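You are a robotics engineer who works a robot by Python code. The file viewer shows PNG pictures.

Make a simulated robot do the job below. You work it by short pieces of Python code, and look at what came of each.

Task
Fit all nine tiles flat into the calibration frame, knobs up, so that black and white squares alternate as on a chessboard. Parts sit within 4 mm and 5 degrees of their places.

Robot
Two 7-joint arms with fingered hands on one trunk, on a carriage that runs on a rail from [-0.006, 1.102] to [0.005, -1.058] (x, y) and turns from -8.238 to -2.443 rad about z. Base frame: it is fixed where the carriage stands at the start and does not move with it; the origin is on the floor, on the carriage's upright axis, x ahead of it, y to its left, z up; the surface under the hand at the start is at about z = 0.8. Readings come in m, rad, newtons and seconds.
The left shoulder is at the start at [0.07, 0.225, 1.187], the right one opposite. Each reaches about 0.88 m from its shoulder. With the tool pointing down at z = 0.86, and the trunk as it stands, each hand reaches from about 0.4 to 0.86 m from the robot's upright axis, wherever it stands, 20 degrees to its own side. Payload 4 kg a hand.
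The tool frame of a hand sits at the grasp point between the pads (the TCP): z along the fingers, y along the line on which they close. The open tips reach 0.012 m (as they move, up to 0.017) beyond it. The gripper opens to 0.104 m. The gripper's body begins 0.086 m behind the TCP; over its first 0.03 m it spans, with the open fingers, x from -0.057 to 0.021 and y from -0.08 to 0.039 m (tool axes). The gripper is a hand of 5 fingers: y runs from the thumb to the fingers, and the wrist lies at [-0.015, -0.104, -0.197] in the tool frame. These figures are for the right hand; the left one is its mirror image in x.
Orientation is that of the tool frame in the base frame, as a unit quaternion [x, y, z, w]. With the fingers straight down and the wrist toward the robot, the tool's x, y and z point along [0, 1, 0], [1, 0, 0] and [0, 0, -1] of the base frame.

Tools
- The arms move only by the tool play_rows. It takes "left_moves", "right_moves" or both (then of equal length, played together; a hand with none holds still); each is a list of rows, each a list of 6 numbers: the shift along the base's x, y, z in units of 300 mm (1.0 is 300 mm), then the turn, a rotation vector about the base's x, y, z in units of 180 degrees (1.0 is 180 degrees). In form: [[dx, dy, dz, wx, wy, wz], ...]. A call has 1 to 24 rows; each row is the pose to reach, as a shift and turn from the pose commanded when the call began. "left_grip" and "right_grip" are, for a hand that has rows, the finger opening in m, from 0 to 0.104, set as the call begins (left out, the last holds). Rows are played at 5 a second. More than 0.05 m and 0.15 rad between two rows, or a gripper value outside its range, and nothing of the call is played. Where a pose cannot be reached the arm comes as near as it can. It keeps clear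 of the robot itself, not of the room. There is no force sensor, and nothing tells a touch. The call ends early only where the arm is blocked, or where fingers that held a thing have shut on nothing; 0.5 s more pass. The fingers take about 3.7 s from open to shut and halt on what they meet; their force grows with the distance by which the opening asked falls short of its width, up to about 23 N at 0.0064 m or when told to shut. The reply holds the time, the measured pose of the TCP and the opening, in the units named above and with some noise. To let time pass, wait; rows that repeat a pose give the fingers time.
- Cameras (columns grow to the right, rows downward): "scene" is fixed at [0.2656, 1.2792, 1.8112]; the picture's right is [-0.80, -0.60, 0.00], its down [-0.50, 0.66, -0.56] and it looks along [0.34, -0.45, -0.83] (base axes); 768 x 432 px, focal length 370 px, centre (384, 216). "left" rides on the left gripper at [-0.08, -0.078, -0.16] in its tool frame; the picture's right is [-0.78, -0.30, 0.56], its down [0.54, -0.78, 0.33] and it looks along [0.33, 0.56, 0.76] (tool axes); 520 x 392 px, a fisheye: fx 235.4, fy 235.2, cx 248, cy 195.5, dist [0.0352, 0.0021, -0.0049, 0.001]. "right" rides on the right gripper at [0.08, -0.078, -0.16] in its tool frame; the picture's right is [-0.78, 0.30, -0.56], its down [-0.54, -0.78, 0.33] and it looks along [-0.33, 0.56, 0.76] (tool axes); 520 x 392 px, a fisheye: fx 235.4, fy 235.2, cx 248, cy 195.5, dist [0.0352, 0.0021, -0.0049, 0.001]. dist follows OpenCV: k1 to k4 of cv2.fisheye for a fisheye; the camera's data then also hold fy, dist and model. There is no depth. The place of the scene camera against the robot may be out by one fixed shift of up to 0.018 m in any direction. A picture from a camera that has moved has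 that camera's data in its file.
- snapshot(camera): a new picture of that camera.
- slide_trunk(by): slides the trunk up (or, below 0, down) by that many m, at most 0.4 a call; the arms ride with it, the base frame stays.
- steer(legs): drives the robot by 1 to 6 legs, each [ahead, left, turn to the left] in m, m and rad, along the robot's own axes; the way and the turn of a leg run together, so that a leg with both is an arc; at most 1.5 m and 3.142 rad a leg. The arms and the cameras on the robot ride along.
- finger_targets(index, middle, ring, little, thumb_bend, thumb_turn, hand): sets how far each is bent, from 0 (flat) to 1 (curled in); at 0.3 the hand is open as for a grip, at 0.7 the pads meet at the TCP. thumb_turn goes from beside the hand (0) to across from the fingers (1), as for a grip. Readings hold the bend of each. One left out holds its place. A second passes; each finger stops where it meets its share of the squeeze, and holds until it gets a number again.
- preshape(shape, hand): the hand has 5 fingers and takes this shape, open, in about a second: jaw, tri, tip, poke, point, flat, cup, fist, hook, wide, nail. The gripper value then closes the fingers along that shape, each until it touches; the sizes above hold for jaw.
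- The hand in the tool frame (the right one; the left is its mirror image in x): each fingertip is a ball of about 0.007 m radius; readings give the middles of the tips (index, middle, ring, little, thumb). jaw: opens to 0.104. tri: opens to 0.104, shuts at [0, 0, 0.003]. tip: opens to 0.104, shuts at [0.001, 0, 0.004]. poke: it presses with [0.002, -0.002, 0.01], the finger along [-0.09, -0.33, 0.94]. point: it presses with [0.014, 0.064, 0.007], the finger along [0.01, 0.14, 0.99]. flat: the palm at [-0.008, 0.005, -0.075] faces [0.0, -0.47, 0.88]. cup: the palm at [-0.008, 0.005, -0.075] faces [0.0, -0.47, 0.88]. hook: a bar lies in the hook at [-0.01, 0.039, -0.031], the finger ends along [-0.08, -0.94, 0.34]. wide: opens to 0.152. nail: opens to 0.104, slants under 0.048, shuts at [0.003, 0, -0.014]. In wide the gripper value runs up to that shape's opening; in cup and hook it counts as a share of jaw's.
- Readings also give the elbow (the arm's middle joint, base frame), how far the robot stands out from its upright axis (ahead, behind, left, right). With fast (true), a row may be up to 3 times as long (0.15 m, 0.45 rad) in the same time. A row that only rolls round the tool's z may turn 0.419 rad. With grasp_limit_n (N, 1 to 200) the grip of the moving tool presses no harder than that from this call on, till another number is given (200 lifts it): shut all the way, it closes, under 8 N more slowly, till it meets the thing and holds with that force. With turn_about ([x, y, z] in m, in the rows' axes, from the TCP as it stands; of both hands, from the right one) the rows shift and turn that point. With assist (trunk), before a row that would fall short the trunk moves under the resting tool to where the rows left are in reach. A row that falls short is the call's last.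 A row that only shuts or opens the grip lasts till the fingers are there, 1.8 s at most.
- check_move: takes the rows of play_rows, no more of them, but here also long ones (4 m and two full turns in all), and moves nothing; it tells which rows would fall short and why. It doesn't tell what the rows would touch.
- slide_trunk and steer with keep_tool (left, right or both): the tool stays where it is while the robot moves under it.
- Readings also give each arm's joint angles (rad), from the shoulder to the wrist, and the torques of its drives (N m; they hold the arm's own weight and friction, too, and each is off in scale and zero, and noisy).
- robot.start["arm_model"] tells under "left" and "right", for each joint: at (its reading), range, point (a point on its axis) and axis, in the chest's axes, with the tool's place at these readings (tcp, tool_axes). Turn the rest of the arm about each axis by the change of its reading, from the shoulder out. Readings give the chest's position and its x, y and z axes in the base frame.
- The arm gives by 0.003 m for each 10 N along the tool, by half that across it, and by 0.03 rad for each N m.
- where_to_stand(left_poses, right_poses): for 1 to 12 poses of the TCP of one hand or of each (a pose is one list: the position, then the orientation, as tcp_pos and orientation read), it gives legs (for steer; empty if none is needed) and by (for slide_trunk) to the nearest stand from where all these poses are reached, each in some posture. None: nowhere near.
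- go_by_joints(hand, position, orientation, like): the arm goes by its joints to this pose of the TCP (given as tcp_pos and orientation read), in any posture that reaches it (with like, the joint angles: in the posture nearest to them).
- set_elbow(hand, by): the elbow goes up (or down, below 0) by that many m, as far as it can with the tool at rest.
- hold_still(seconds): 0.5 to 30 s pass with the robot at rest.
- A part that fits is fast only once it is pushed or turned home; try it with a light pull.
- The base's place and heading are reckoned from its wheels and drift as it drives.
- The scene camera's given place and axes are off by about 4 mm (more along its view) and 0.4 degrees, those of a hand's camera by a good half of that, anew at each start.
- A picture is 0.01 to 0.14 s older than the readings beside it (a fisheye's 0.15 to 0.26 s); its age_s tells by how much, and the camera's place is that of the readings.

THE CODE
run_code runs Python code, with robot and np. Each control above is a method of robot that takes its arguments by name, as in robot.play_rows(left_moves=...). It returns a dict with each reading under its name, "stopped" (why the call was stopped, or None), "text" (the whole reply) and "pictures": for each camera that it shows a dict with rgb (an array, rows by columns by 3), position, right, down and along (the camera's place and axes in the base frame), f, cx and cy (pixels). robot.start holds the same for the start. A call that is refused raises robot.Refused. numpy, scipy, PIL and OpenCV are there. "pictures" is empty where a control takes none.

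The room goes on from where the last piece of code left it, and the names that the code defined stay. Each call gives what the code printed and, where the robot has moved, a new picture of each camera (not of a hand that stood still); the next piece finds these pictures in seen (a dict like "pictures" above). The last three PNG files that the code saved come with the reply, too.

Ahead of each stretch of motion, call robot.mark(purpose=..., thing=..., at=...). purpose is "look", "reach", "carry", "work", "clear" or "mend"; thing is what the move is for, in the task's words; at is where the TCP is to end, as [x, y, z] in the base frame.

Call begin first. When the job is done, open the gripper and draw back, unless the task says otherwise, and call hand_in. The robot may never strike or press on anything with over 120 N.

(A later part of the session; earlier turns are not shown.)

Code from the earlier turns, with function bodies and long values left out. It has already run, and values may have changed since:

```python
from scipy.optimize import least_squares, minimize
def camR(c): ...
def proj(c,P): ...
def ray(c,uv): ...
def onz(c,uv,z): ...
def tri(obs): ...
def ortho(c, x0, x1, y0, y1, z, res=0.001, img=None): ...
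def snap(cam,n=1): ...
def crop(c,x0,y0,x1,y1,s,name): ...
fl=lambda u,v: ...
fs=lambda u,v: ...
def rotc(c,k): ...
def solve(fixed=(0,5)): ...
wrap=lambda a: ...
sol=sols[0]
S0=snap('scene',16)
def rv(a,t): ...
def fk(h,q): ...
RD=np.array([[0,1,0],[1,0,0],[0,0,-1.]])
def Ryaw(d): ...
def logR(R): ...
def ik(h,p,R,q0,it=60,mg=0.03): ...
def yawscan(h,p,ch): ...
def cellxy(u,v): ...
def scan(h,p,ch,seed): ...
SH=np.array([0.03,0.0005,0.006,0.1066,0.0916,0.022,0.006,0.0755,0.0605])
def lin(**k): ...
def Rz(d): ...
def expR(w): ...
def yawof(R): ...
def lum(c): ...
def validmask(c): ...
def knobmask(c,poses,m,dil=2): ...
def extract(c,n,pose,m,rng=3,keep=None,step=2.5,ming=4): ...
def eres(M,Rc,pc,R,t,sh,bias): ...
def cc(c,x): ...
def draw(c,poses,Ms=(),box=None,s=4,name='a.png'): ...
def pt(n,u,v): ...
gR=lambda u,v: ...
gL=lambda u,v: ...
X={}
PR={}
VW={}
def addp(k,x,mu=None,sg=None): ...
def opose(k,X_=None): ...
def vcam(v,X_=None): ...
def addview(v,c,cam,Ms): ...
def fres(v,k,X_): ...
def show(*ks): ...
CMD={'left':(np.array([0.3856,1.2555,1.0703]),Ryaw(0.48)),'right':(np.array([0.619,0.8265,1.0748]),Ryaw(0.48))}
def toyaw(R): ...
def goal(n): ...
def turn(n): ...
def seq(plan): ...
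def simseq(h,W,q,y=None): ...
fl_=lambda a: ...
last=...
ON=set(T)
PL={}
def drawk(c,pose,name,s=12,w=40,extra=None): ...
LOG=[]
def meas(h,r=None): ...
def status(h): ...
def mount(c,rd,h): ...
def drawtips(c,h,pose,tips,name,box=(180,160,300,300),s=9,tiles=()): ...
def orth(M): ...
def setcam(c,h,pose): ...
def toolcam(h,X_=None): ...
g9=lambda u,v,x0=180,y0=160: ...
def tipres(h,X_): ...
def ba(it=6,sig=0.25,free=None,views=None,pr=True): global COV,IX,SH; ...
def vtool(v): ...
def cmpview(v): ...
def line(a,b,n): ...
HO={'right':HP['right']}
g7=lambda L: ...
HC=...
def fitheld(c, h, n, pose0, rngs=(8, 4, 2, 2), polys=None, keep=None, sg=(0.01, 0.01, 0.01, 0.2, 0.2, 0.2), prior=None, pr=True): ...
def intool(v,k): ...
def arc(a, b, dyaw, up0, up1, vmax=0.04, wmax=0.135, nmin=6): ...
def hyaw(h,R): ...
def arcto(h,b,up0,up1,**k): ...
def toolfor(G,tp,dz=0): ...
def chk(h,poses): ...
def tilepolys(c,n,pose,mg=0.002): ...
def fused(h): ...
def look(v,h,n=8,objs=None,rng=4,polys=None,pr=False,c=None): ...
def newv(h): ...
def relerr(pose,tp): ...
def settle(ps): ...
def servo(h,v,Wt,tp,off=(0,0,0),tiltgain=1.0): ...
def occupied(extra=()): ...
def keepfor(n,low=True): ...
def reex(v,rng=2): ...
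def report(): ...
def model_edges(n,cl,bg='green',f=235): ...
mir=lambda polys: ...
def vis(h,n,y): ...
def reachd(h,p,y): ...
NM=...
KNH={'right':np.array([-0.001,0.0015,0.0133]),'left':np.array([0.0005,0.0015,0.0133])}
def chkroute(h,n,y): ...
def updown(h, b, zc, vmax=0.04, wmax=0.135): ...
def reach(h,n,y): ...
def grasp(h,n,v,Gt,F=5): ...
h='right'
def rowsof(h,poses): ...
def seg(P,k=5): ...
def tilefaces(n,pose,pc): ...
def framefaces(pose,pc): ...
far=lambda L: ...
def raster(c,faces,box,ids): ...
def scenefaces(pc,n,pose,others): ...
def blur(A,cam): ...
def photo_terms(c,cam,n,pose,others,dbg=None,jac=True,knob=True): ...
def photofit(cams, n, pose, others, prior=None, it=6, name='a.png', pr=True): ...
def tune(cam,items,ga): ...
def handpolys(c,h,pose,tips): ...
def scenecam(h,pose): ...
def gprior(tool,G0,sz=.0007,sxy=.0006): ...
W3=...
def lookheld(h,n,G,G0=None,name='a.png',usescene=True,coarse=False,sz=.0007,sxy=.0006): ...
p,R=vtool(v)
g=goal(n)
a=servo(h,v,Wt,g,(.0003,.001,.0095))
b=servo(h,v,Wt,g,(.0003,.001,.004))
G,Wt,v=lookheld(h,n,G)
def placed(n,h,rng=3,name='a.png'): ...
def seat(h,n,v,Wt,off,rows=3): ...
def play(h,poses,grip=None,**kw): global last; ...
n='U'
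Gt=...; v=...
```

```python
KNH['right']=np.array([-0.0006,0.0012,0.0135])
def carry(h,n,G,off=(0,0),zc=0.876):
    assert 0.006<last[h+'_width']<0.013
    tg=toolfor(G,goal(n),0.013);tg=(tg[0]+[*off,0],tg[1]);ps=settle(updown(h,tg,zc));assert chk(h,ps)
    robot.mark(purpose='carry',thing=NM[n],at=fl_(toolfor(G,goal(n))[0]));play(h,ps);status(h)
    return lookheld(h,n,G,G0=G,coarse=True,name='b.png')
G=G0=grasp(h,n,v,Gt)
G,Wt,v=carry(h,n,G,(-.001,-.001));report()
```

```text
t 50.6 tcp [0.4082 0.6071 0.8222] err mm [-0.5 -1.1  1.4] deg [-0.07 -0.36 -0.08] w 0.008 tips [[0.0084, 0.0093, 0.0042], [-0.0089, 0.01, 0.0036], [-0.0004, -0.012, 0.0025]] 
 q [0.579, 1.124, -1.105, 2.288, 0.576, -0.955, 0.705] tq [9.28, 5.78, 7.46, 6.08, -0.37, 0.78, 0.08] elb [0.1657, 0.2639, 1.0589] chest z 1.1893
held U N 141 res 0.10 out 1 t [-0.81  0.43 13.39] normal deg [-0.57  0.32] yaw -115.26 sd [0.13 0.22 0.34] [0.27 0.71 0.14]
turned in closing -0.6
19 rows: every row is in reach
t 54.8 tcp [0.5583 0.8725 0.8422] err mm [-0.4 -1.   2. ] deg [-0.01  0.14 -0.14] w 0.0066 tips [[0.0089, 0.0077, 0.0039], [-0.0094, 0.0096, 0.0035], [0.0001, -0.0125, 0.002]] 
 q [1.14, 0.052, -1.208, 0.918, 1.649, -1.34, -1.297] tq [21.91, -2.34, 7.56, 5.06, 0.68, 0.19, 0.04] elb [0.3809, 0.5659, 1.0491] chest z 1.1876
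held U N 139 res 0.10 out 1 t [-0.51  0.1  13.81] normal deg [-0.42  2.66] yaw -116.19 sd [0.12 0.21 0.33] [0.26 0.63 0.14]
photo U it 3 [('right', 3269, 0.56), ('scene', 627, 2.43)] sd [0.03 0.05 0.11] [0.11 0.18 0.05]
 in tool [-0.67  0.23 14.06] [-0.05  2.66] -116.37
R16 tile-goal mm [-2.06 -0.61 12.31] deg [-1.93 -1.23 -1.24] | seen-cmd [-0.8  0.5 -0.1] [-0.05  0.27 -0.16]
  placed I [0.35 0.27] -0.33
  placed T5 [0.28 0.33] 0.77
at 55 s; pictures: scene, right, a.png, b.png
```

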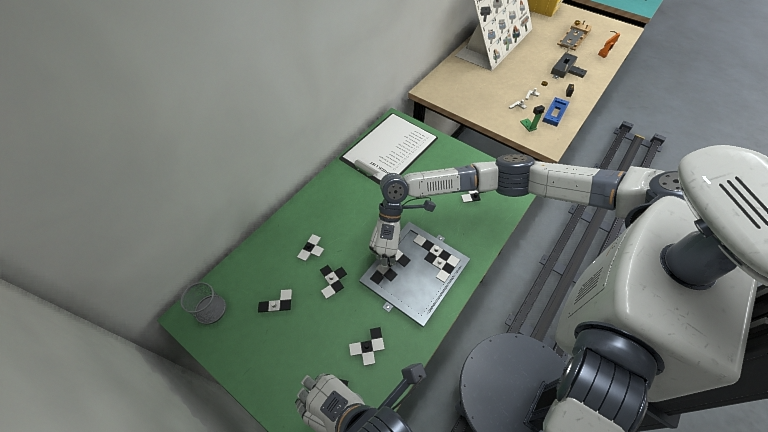

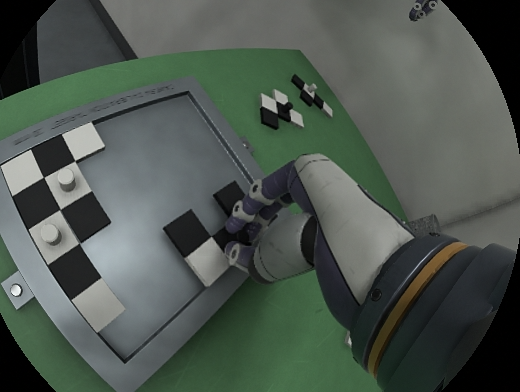

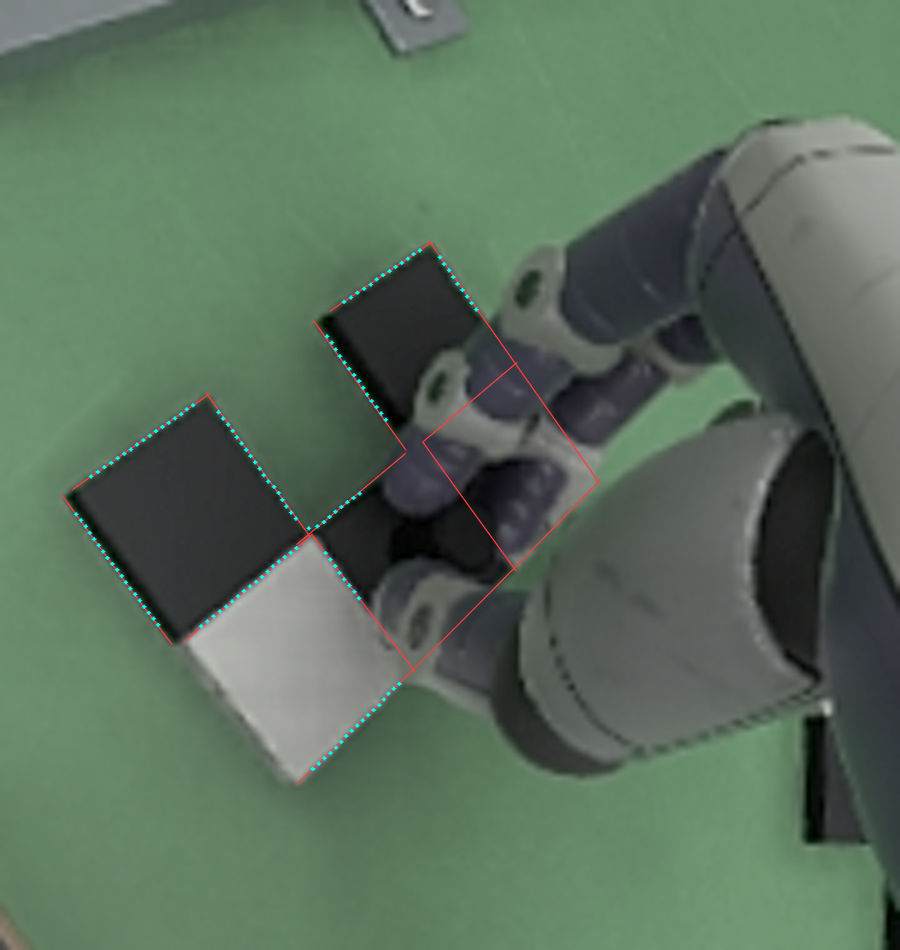

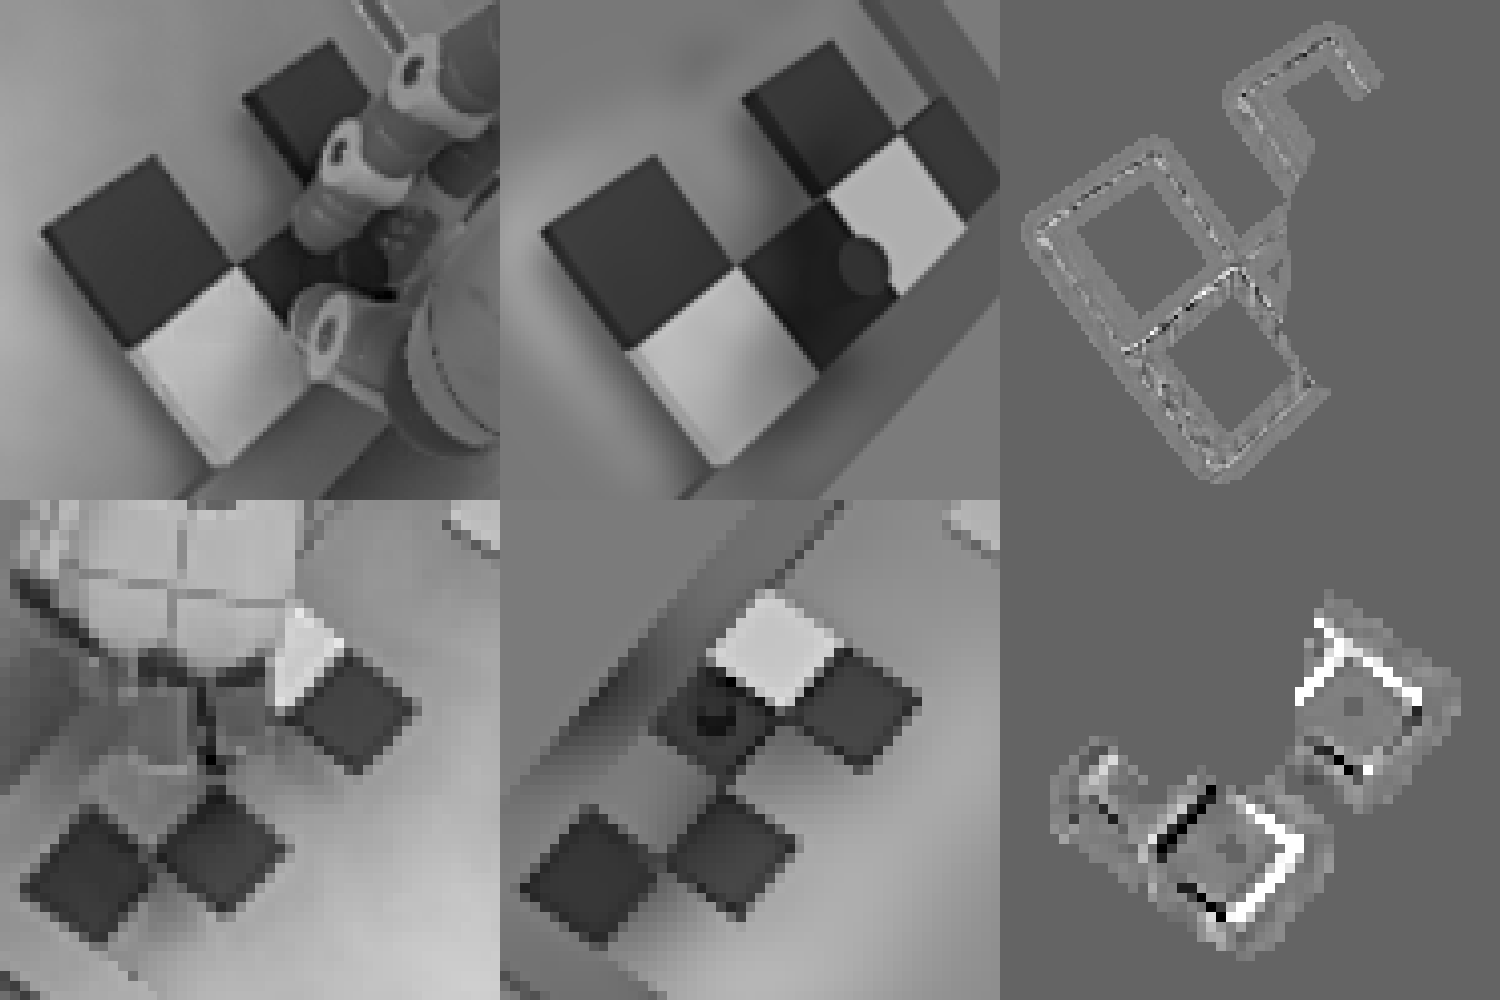

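```python
s=snap('scene',12);print(s['position'],S0['position'],s['along'],S0['along'],s['right'],S0['right'])
c=cc(s,X['hescene']);c['polys']=handpolys(c,h,vtool(v),last[h+'_fingertips']);P={k:opose(k) for k in list(ON)+['frame']+list(PL.values())};m=knobmask(c,P,validmask(c),1)
def shift(c,cam,k,M,pose):
    r=eres(M,camR(c),np.array(c['position']),*pose,SH,X['b'+cam][0]);A=(M['A']@SH)@pose[0].T+pose[1];B=(M['B']@SH)@pose[0].T+pose[1]
    J=np.array([(eres(M,camR(c),np.array(c['position']),pose[0],pose[1]+np.eye(3)[j]*1e-6,SH,X['b'+cam][0])-r)/1e-3 for j in(0,1)]).T
    return least_squares(lambda x:r+J@x,[0,0],loss='soft_l1',f_scale=.15).x.round(2)
for k in P:
    M=extract(c,k.split('@')[0],P[k],m,2,keep=keepfor(k.split('@')[0]) if (k=='frame' or '@' in k) else None)
    if M is not None: print(k,len(M['uv']),shift(c,'scene',k,M,P[k]), shift(vcam('S0'),'scene',k,VW['S0']['M'][k],P[k]) if k in VW['S0']['M'] else '')
for k,M in VW[v]['M'].items():
    r=fres(v,k,X);print(v,k,shift(vcam(v),h,k,M,opose(k)),{str(kd):(int((M['kind']==kd).sum()),float(np.median(r[M['kind']==kd]).round(2)),float(r[M['kind']==kd].std().round(2))) for kd in set(M['kind'])})
draw(vcam(v),{k:opose(k) for k in VW[v]['M']},VW[v]['M'].values(),(0,20,340,392),3,'b.png')
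W4=photofit([(c,'scene')],n,Wt,list(PL.values()),prior=lambda W:np.r_[(W[1][2]-Wt[1][2])/1e-5,logR(W[0]@Wt[0].T)[:2]/1e-4],it=10);print(relerr(W4,goal(n)))
```

```text
[0.2656 1.2792 1.8112] [0.2656 1.2792 1.8112] [ 0.3351 -0.4477 -0.8291] [ 0.3351 -0.4477 -0.8291] [-0.8006 -0.5992  0.    ] [-0.8006 -0.5992  0.    ]
L 18 [-0.15  0.02] [-0.11  0.02]
Fw 22 [ 0.03 -0.1 ] [ 0.   -0.06]
T4 9 [ 0.05 -0.13] [ 0.07 -0.13]
Fb 29 [ 0.09 -0.13] [ 0.1  -0.12]
S 1 [-0.06  0.06] [0.49 0.41]
Y 12 [-0.73 -1.05] [0.03 0.1 ]
frame 27 [-0.07  0.06] [-0.16  0.09]
I@ 8 [-0.1  -0.46] 
T5@ 15 [ 0.36 -0.61] 
R16 Fb [-0.24  0.29] {'in': (9, -0.03, 0.11), 'top': (18, 0.08, 0.14), 'bot': (13, -0.18, 0.15)}
R16 Y [-0.2  -0.47] {'in': (4, -0.19, 0.22), 'top': (11, -0.07, 0.16), 'bot': (15, 0.06, 0.1)}
R16 frame [ 0.04 -0.01] {'wtop': (26, -0.15, 0.2), 'wbot': (26, 0.22, 0.3), 'out': (83, 0.01, 0.23), 'wmid': (31, 0.01, 0.11)}
R16 I@ [-0.   -0.02] {'in': (35, -0.05, 0.09), 'top': (75, -0.0, 0.35)}
R16 T5@ [-0.02  0.01] {'in': (36, 0.01, 0.08), 'wside': (10, 0.07, 0.09), 'top': (58, 0.04, 0.08), 'bot': (11, 0.0, 0.04)}
photo U it 6 [('scene', 617, 1.11)] sd [0.13 0.15 0.01] [0.01 0.01 0.2 ]
(array([-0.80904337, -1.53854563, 12.31041869]), array([-1.96634462, -1.1694981 , -4.94742696]))
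at 55 s; pictures: b.png, a.png
```

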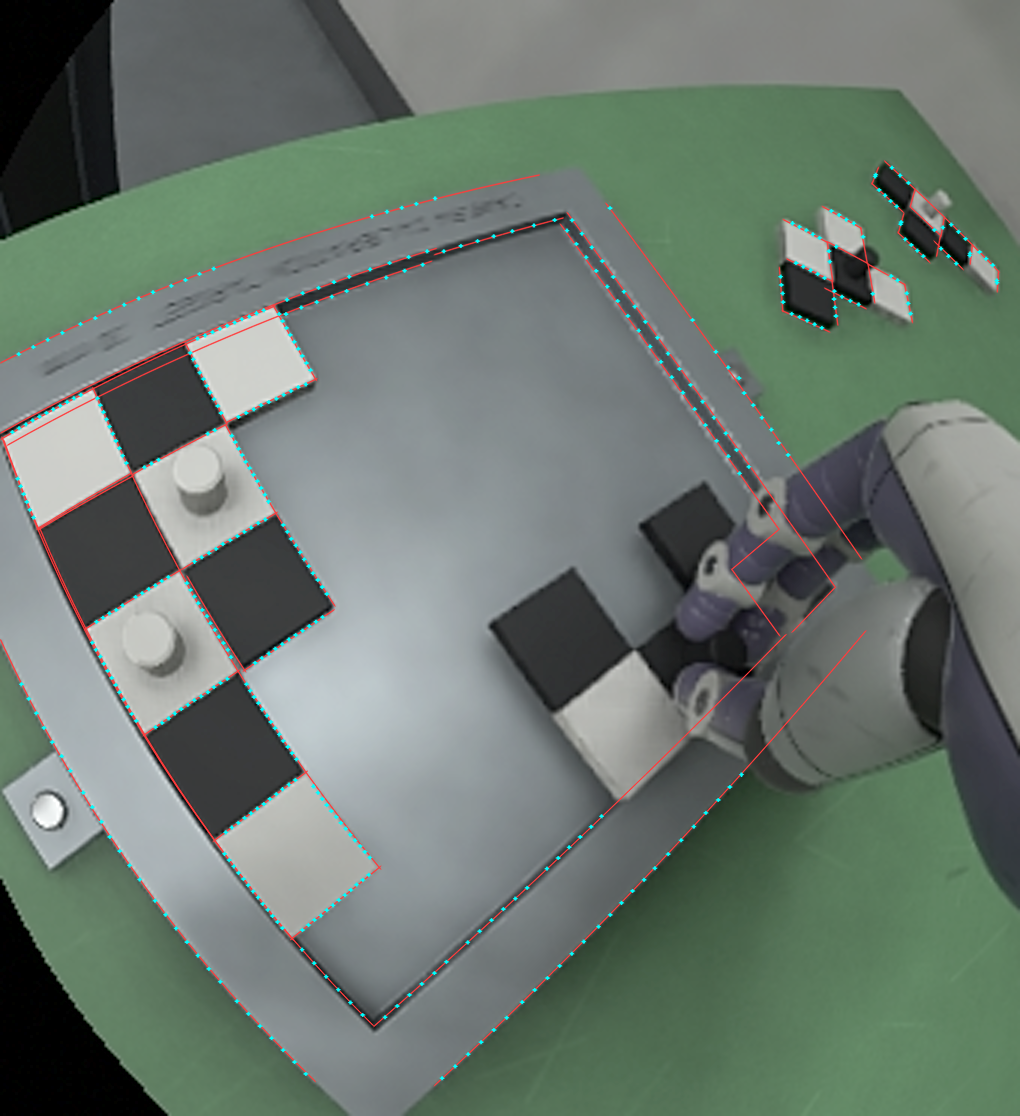

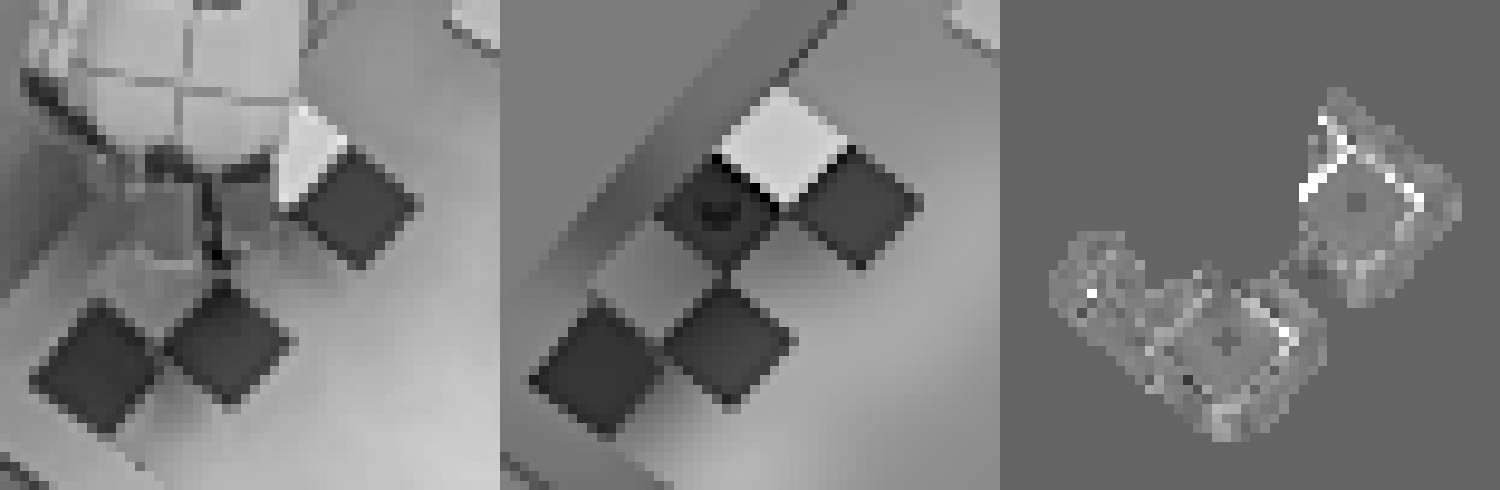

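```python
X['z']=np.r_[X['z'][:2],-0.0003];PR['z']=(np.r_[PR['z'][0][:2],0],np.r_[PR['z'][1][:2],.001])
def opose(k,X_=None):
    X_=X_ or X;x=X_[k];z=X_['z'][0]
    if k=='frame': z+=X_['z'][1]
    elif '@' in k: z+=X_['z'][1]+X_['z'][2]
    return rv([0,0,1],x[2]),np.array([x[0],x[1],z])
def goal(n):
    R,t=opose('frame');k,(u,v),_=sol[n];g=t+R@np.array([(u-3)*SH[0],(v-2.5)*SH[0],X['z'][2]]);return R@Rz(90*k),g
def reex(v,rng=2):
    V=VW[v];c=vcam(v);P={k:opose(k) for k in V.get('objs',V['M'])};m=knobmask(c,P,validmask(c),2 if V['cam']!='scene' else 1);out={}
    for k in P:
        n=k.split('@')[0];kp=keepfor(n) if (k=='frame' or '@' in k) else None
        if k=='frame':
            occ={(0,5)}.union(*[set(sol[q[:-1]][2]) for q in P if '@' in q])
            M1=extract(c,n,P[k],m,rng,keep=lambda kind,nb,pol:kind!='out' and (nb is None or nb not in occ))
            cb=dict(c);cb.pop('spl',None);b=c['rgbf'][...,2]*.7+c['rgbf'][...,0]*.3;cb['rgbf']=np.dstack([b]*3)
            M2=extract(cb,n,P[k],m,rng,keep=lambda kind,nb,pol:kind=='out',ming=8);L=[M for M in(M1,M2) if M is not None]
            M={q:np.concatenate([a[q] for a in L]) for q in L[0]} if L else None
        else: M=extract(c,n,P[k],m,rng,keep=kp)
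        if M is not None: out[k]=M
    V['M']=out
def lookscene(objs=None):
    v=newv('scene');s=snap('scene',12);c=cc(s,X['hescene']);s['polys']=sum([handpolys(c,q,fused(q),last[q+'_fingertips']) for q in('left','right')],[])
    addview(v,s,'scene',{});VW[v]['objs']=objs or ['frame']+list(PL.values());reex(v);return v
lookscene()
for q in VW: reex(q)
ba(3);show('sh','z','heright','heleft');report()
for q in ('S0','R1','R3','R5','R8','R12','R15','R16'):
    M=VW[q]['M']['frame'];r=fres(q,'frame',X);d={}
    for kd,nr,x in zip(M['kind'],M['nr'],r): d.setdefault(str(kd)+'%+d%+d'%(nr[0],nr[1]),[]).append(x)
    print(q,{k:(len(x),round(float(np.median(x)),2)) for k,x in d.items()})
c2=snap('right',10);print(np.abs(lum(c2)-lum(VW['R16']['c']))[170:300,150:260].max(),c2['age_s'],s['age_s'])
```

```text
{'R14': (283, 0.11), 'R15': (328, 0.13), 'R16': (469, 0.13), 'S17': (50, 0.08)}
sh [ 30.     0.47   6.66 105.23  90.41  21.16   7.19  75.23  60.31] +- [0.   0.01 0.04 0.05 0.05 0.02 0.04 0.06 0.06]
z [807.76   5.9    0.17] +- [0.73 0.06 0.06]
heright [ 3.38 -0.11 -4.55  1.35  0.49  4.19] +- [0.37 0.32 0.61 1.18 0.98 1.48]
heleft [ 0.56 -0.01  3.94 -1.56 -0.16  1.98] +- [1.24 1.22 1.52 2.91 2.88 2.92]
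  placed I [0.29 0.19] -0.43
  placed T5 [0.26 0.2 ] 0.75
S0 {'wmid+1+0': (12, -0.02), 'wmid+0+1': (12, -0.12), 'fix+1+0': (2, 0.03), 'fix+0-1': (2, -0.08), 'fixw-1+0': (2, 0.01), 'fixw+0+1': (2, -0.03), 'out+1+0': (12, -0.03), 'out+0+1': (14, -0.07)}
R1 {'wmid+1+0': (11, -0.06), 'wmid-1+0': (12, -0.02), 'wmid+0-1': (17, 0.04), 'fix+1+0': (3, -0.1), 'fix+0-1': (3, -0.16), 'fixw-1+0': (3, 0.24), 'fixw+0+1': (3, 0.25), 'out+1+0': (15, 0.0), 'out-1+0': (18, -0.08), 'out+0+1': (21, -0.09), 'out+0-1': (14, -0.08)}
R3 {'wmid+0+1': (28, -0.01), 'fix+1+0': (5, 0.07), 'fix+0-1': (2, -0.17), 'fixw-1+0': (3, -0.01), 'fixw+0+1': (3, 0.21), 'out+1+0': (27, -0.03), 'out+0+1': (33, -0.01)}
R5 {'wtop+1+0': (6, 0.18), 'wbot+1+0': (7, -0.56), 'wmid-1+0': (8, -0.11), 'wtop+0+1': (25, -0.05), 'wbot+0+1': (24, 0.06), 'wmid+0-1': (36, -0.03), 'fix+1+0': (5, -0.03), 'fix+0-1': (5, -0.0), 'fixw-1+0': (5, 0.24), 'fixw+0+1': (5, 0.09), 'out+1+0': (10, -0.05), 'out+0+1': (34, 0.04), 'out+0-1': (37, 0.03)}
R8 {'wtop+1+0': (4, 0.23), 'wbot+1+0': (5, -0.5), 'wmid+1+0': (3, 0.04), 'wtop-1+0': (11, 0.14), 'wbot-1+0': (12, -0.2), 'wmid-1+0': (5, 0.04), 'wtop+0+1': (28, -0.17), 'wbot+0+1': (28, 0.07), 'wmid+0-1': (38, 0.03), 'fix+1+0': (4, -0.05), 'fix+0-1': (5, 0.03), 'fixw-1+0': (5, 0.19), 'fixw+0+1': (5, 0.04), 'out+1+0': (9, 0.03), 'out-1+0': (12, -0.01), 'out+0+1': (34, 0.05), 'out+0-1': (39, -0.03)}
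R12 {'wtop-1+0': (3, -0.2), 'wbot-1+0': (4, 0.27), 'wmid+0+1': (13, -0.02), 'fix+1+0': (4, 0.06), 'fix+0-1': (2, 0.08), 'fixw-1+0': (4, 0.06), 'fixw+0+1': (2, 0.13), 'out-1+0': (3, 0.08), 'out+0+1': (3, 0.01), 'out+0-1': (10, -0.21)}
R15 {'wtop-1+0': (9, -0.14), 'wbot-1+0': (9, 0.08), 'wmid-1+0': (5, 0.17), 'wmid+0+1': (6, -0.03), 'wtop+0+1': (9, -0.13), 'wbot+0+1': (9, 0.06), 'fix+1+0': (2, 0.07), 'fix+0-1': (2, -0.04), 'fixw-1+0': (2, 0.11), 'fixw+0+1': (2, 0.03), 'out+1+0': (9, 0.16), 'out-1+0': (9, 0.1), 'out+0+1': (9, 0.08), 'out+0-1': (5, 0.05)}
R16 {'wmid+1+0': (6, 0.03), 'wtop-1+0': (17, -0.17), 'wbot-1+0': (17, 0.39), 'wmid+0+1': (18, -0.06), 'wmid+0-1': (7, 0.17), 'wtop+0-1': (9, 0.16), 'wbot+0-1': (9, -0.23), 'out+1+0': (28, 0.02), 'out-1+0': (14, 0.12), 'out+0+1': (25, 0.08), 'out+0-1': (22, -0.06)}
4.5599976 0.226 0.022
at 55 s; pictures: none, as the robot has not moved
```

```python
g=goal(n);W5=(W4[0],(W4[1]+Wt[1])/2)
a=servo(h,v,W5,g,(-.001,-.001,.0095))
play(h,settle(line(CMD[h],a,2)));status(h);print(last['right_bend'])
p,R=vtool(v)
G,Wt,v=lookheld(h,n,(R.T@W5[0],R.T@(W5[1]-p)),coarse=True,sxy=.0015);report()
```

```text
t 55.7 tcp [0.5591 0.8721 0.8377] err mm [-0.5 -1.   0.3] deg [-0.35  0.01  0.11] w 0.0066 tips [[0.0089, 0.0077, 0.0039], [-0.0094, 0.0096, 0.0035], [0.0011, -0.0111, 0.002]] 
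 q [1.147, 0.01, -1.189, 0.815, 1.689, -1.407, -1.436] tq [22.25, -2.2, 6.4, 6.16, 0.59, 0.18, 0.07] elb [0.3817, 0.5798, 1.0523] chest z 1.1876
[0.68, 0.69, 1.0, 1.0, 0.66, 1.0]
held U N 140 res 0.12 out 0 t [-1.36  0.15 14.3 ] normal deg [2.55 4.85] yaw -121.44 sd [0.12 0.18 0.4 ] [0.29 0.61 0.13]
photo U it 4 [('right', 3086, 0.66), ('scene', 619, 1.28)] sd [0.03 0.05 0.12] [0.11 0.18 0.05]
 in tool [-1.26  0.05 13.87] [3.04 5.1 ] -121.54
R18 tile-goal mm [-1.12 -1.19  9.63] deg [-0.69 -4.16 -1.34] | seen-cmd [-0.8 -0.3 -0.2] [-0.36  0.15  0.02]
  placed I [0.28 0.16] -0.45
  placed T5 [0.22 0.19] 0.74
at 56 s; pictures: scene, right, a.png
```

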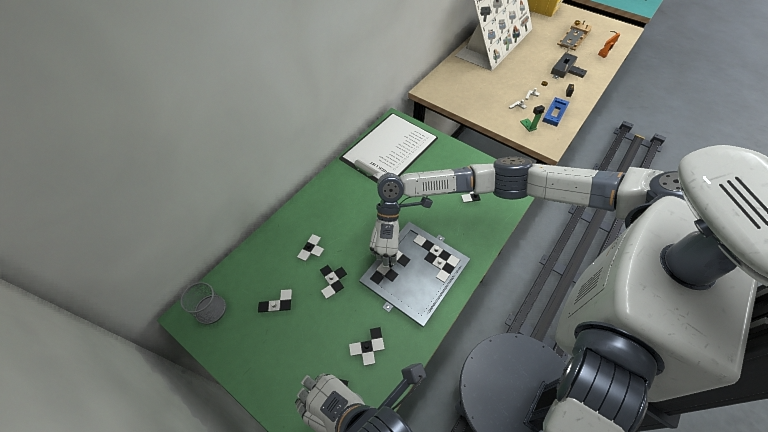

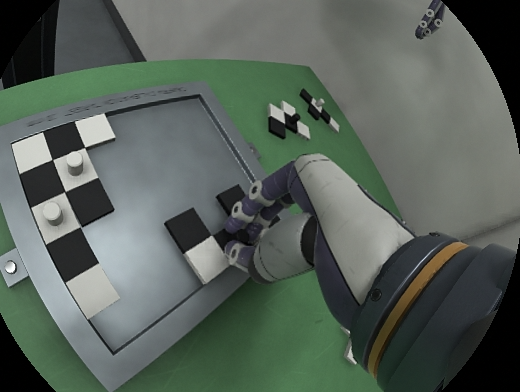

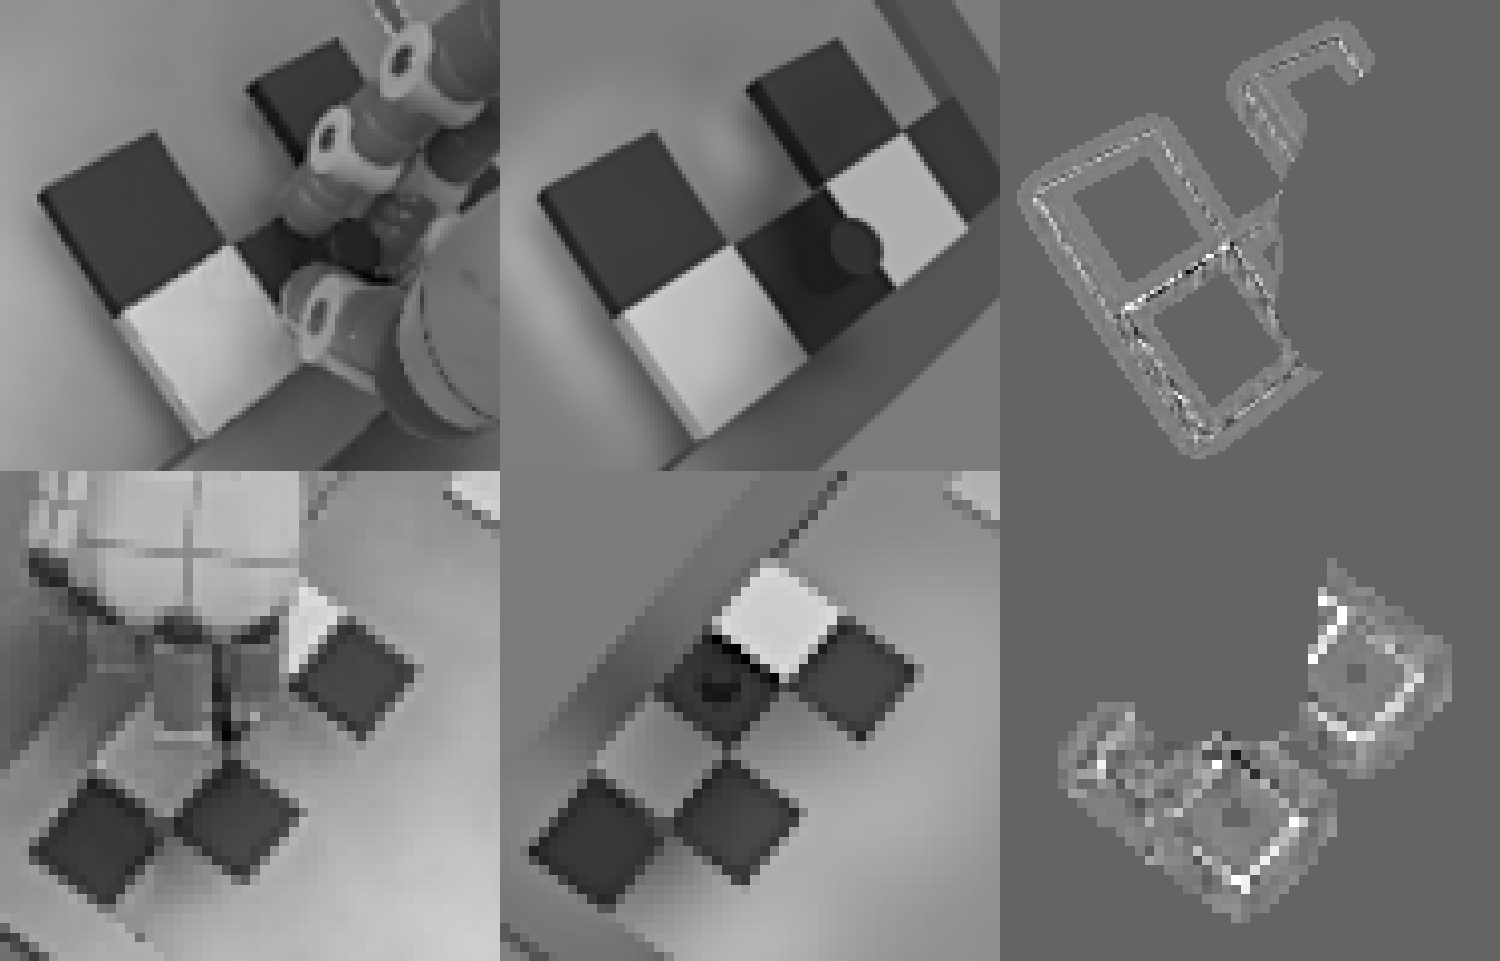

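```python
g=goal(n);a=servo(h,v,Wt,g,(-.0012,-.0012,.0088));b=servo(h,v,Wt,g,(-.0012,-.0012,.002))
play(h,settle([a]+line(a,b,2)));status(h)
G,Wt,v=lookheld(h,n,G,sxy=.001);report()
```

```text
t 57.0 tcp [0.561  0.8733 0.8306] err mm [0.4 0.4 0.8] deg [-0.26 -0.04 -0.06] w 0.0063 tips [[0.0089, 0.0077, 0.0039], [-0.0094, 0.0096, 0.0035], [-0.0005, -0.0117, 0.0036]] 
 q [1.196, -0.052, -1.288, 0.62, 1.857, -1.436, -1.555] tq [22.23, -1.87, 5.79, 4.92, 0.65, -0.01, 0.07] elb [0.3839, 0.6042, 1.0704] chest z 1.1877
photo U it 4 [('right', 3078, 0.61), ('scene', 648, 1.22)] sd [0.03 0.05 0.11] [0.11 0.17 0.05]
 in tool [-1.54 -0.09 13.96] [3.47 3.79] -120.53
R19 tile-goal mm [ 0.07 -1.5   2.11] deg [1.55 0.17 0.9 ] | seen-cmd [ 0.1 -0.6  0.2] [-0.15 -0.01 -0.  ]
  placed I [0.29 0.16] -0.45
  placed T5 [0.21 0.2 ] 0.75
at 57 s; pictures: scene, right, a.png
```

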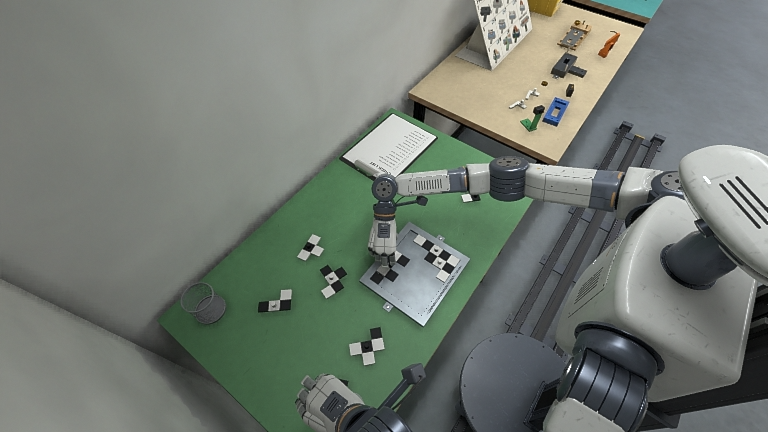

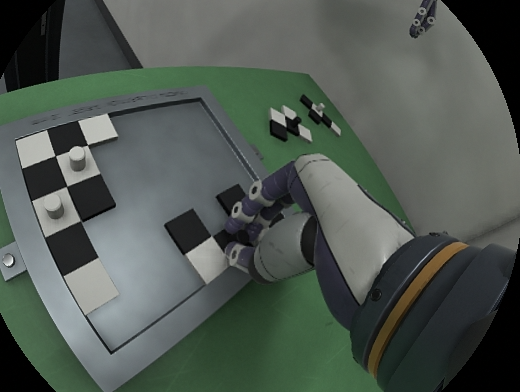

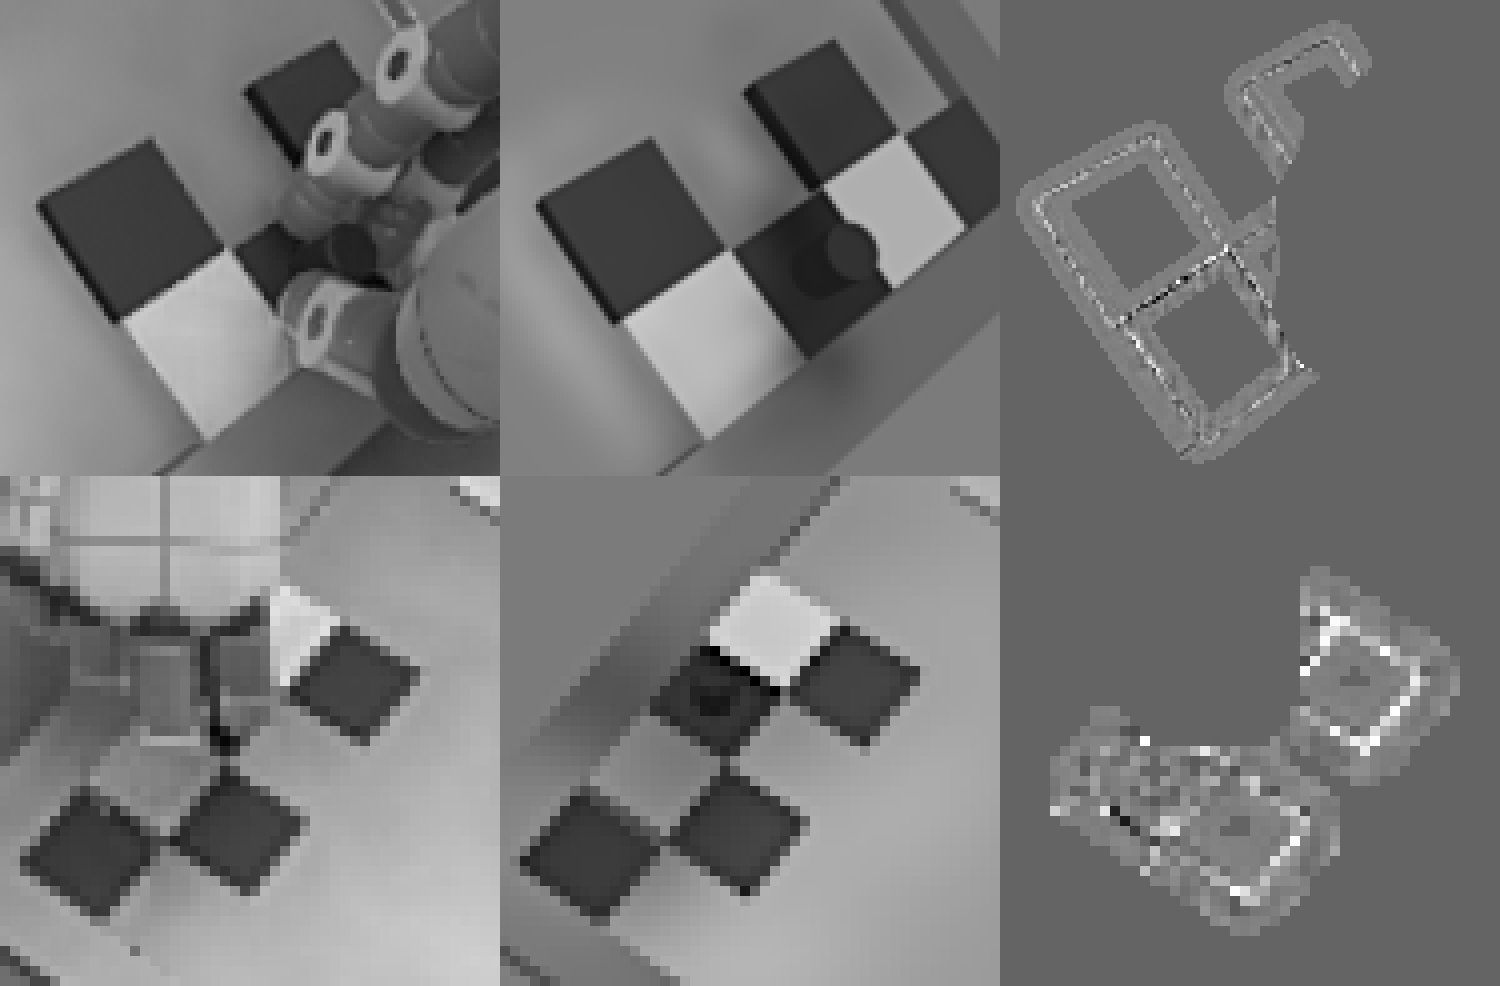

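```python
def seat(h,n,v,Wt,off,rows=3):
    global G
    e=servo(h,v,Wt,goal(n),off,tiltgain=0.8);play(h,line(CMD[h],e,rows)+[e])
    G,W,v=lookheld(h,n,G,sxy=.001,name='b.png');return W,v
def release(h,n):
    robot.mark(purpose='clear',thing=NM[n],at=fl_(CMD[h][0]));play(h,[CMD[h]],grip=0.03);status(h);return placed(n,h)
def good(n,W,off,tol=.6):
    e=relerr(W,goal(n));return np.abs(e[0][:2]-np.array(off[:2])*1e3).max()<tol and e[0][2]<1.2 and abs(e[1][2])<.7
off=(.0005,.0004,-.0002);Wt,v=seat(h,n,v,Wt,off)
if good(n,Wt,off): v=release(h,n)
```

```text
photo U it 2 [('right', 3096, 0.64), ('scene', 647, 1.24)] sd [0.03 0.05 0.12] [0.11 0.18 0.05]
 in tool [-1.48 -0.14 14.09] [3.05 3.97] -120.59
R20 tile-goal mm [ 0.77 -0.04 -0.13] deg [0.12 0.48 0.05] | seen-cmd [ 0.4 -0.9  0.5] [0.03 0.17 0.09]
t 59.6 tcp [0.5615 0.8748 0.8283] err mm [ 0.5 -0.3  0.8] deg [0.12 0.11 0.15] w 0.0298 tips [[0.0089, 0.0224, 0.0044], [-0.0092, 0.022, 0.0046], [-0.0002, -0.0224, 0.0029]] 
 q [1.229, -0.059, -1.396, 0.604, 1.951, -1.4, -1.55] tq [21.93, -2.1, 5.82, 3.7, 0.62, -0.06, 0.07] elb [0.3909, 0.6027, 1.0772] chest z 1.188
photo U it 4 [('right', 3772, 0.52), ('scene', 594, 1.17)] sd [0.03 0.05 0.1 ] [0.09 0.14 0.05]
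free fit [ 0.68 -0.15 -0.23] [0.07 0.57 0.15]
  placed I [0.29 0.15] -0.46
  placed T5 [0.19 0.19] 0.76
  placed U [ 0.65 -0.14] 0.09
at 60 s; pictures: scene, right, b.png, a.png
```

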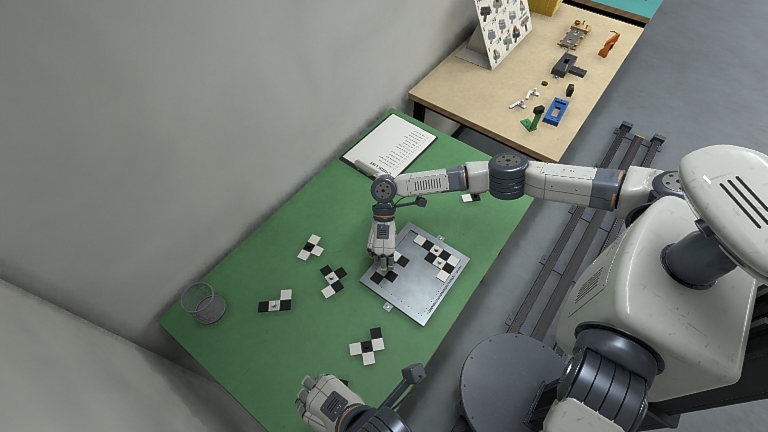

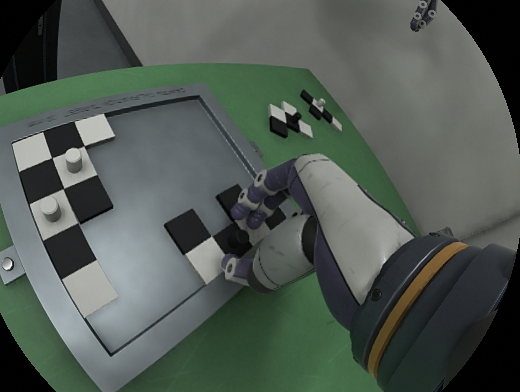

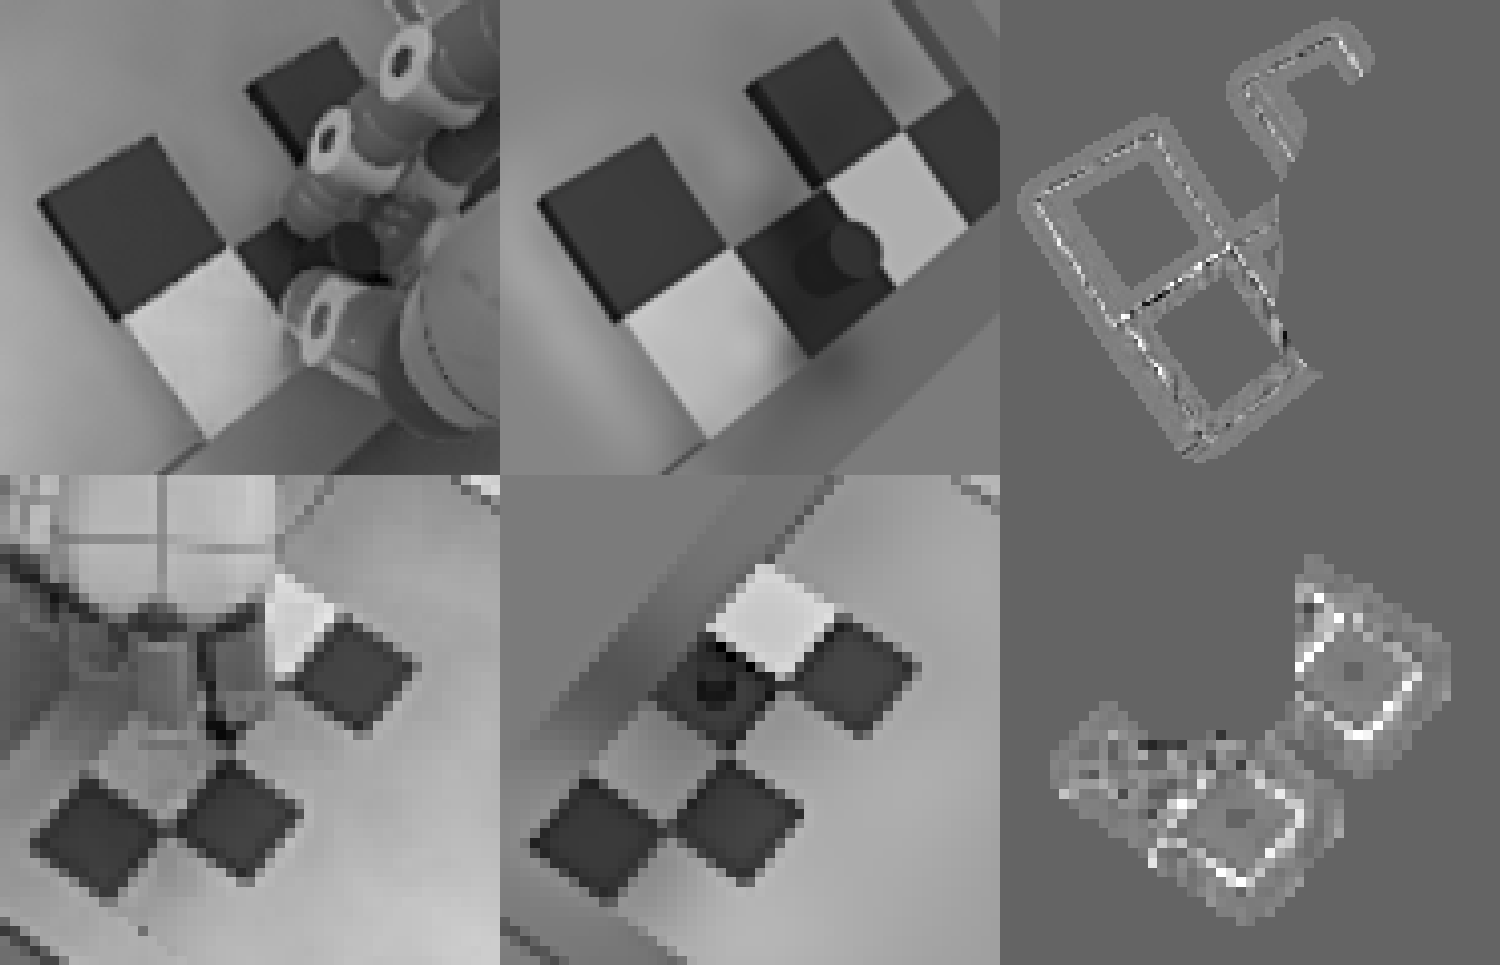

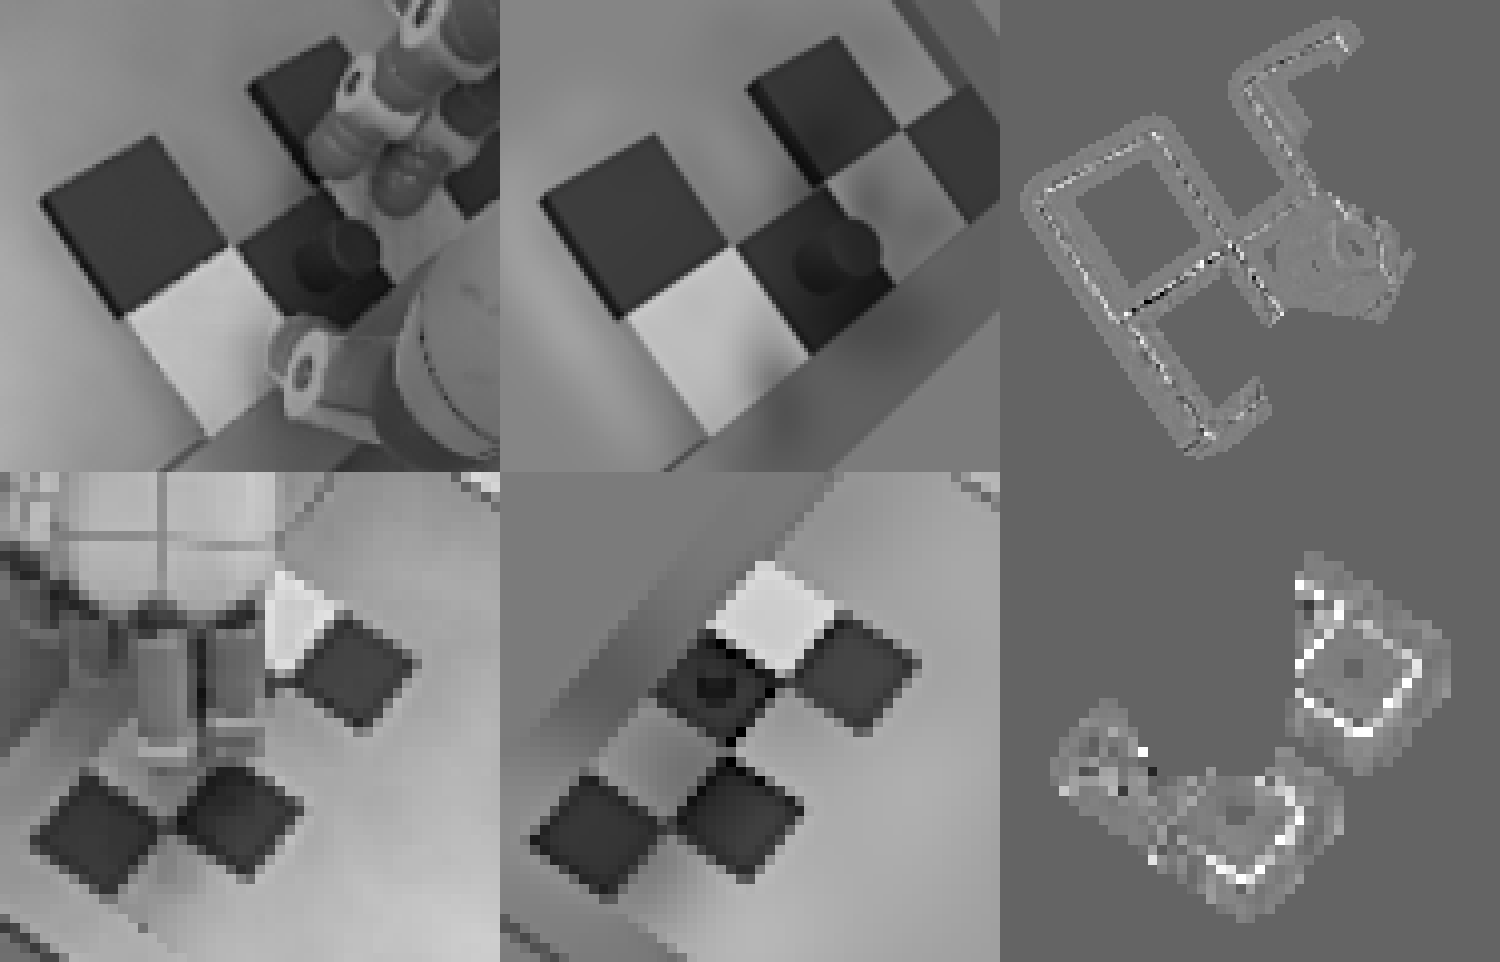

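```python
n='S'
if chkroute(h,n,118):
    v,Gt=reach(h,n,118);lookscene();ba(2);report()
```

```text
11 rows: every row is in reach
t 62.9 tcp [0.478  0.498  0.8435] err mm [ 0.1 -0.6 -0. ] deg [-0.11  0.02  0.21] w 0.0298 tips [[0.0089, 0.0224, 0.0044], [-0.0089, 0.0237, 0.0041], [-0.0002, -0.0224, 0.0029]] 
 q [1.037, 1.22, -1.346, 1.744, 1.895, -0.911, -1.012] tq [13.16, 4.6, 9.49, 2.91, 0.36, 0.41, 0.11] elb [0.1887, 0.2512, 1.1218] chest z 1.1877
R22 knob in tool [-0.34  1.83 36.41]
R22 seen-read mm [-0.1  0.   0.9] mrad [ 1. -1. -2.] | fk-read [-0.7 -0.3  0.9] [ 0.2  1.3 -0.7]
{'R20': (439, 0.13), 'R21': (526, 0.13), 'R22': (233, 0.16), 'S23': (86, 0.11)}
  placed I [0.29 0.13] -0.46
  placed T5 [0.19 0.18] 0.75
  placed U [ 0.66 -0.16] 0.1
at 63 s; pictures: scene, right
```

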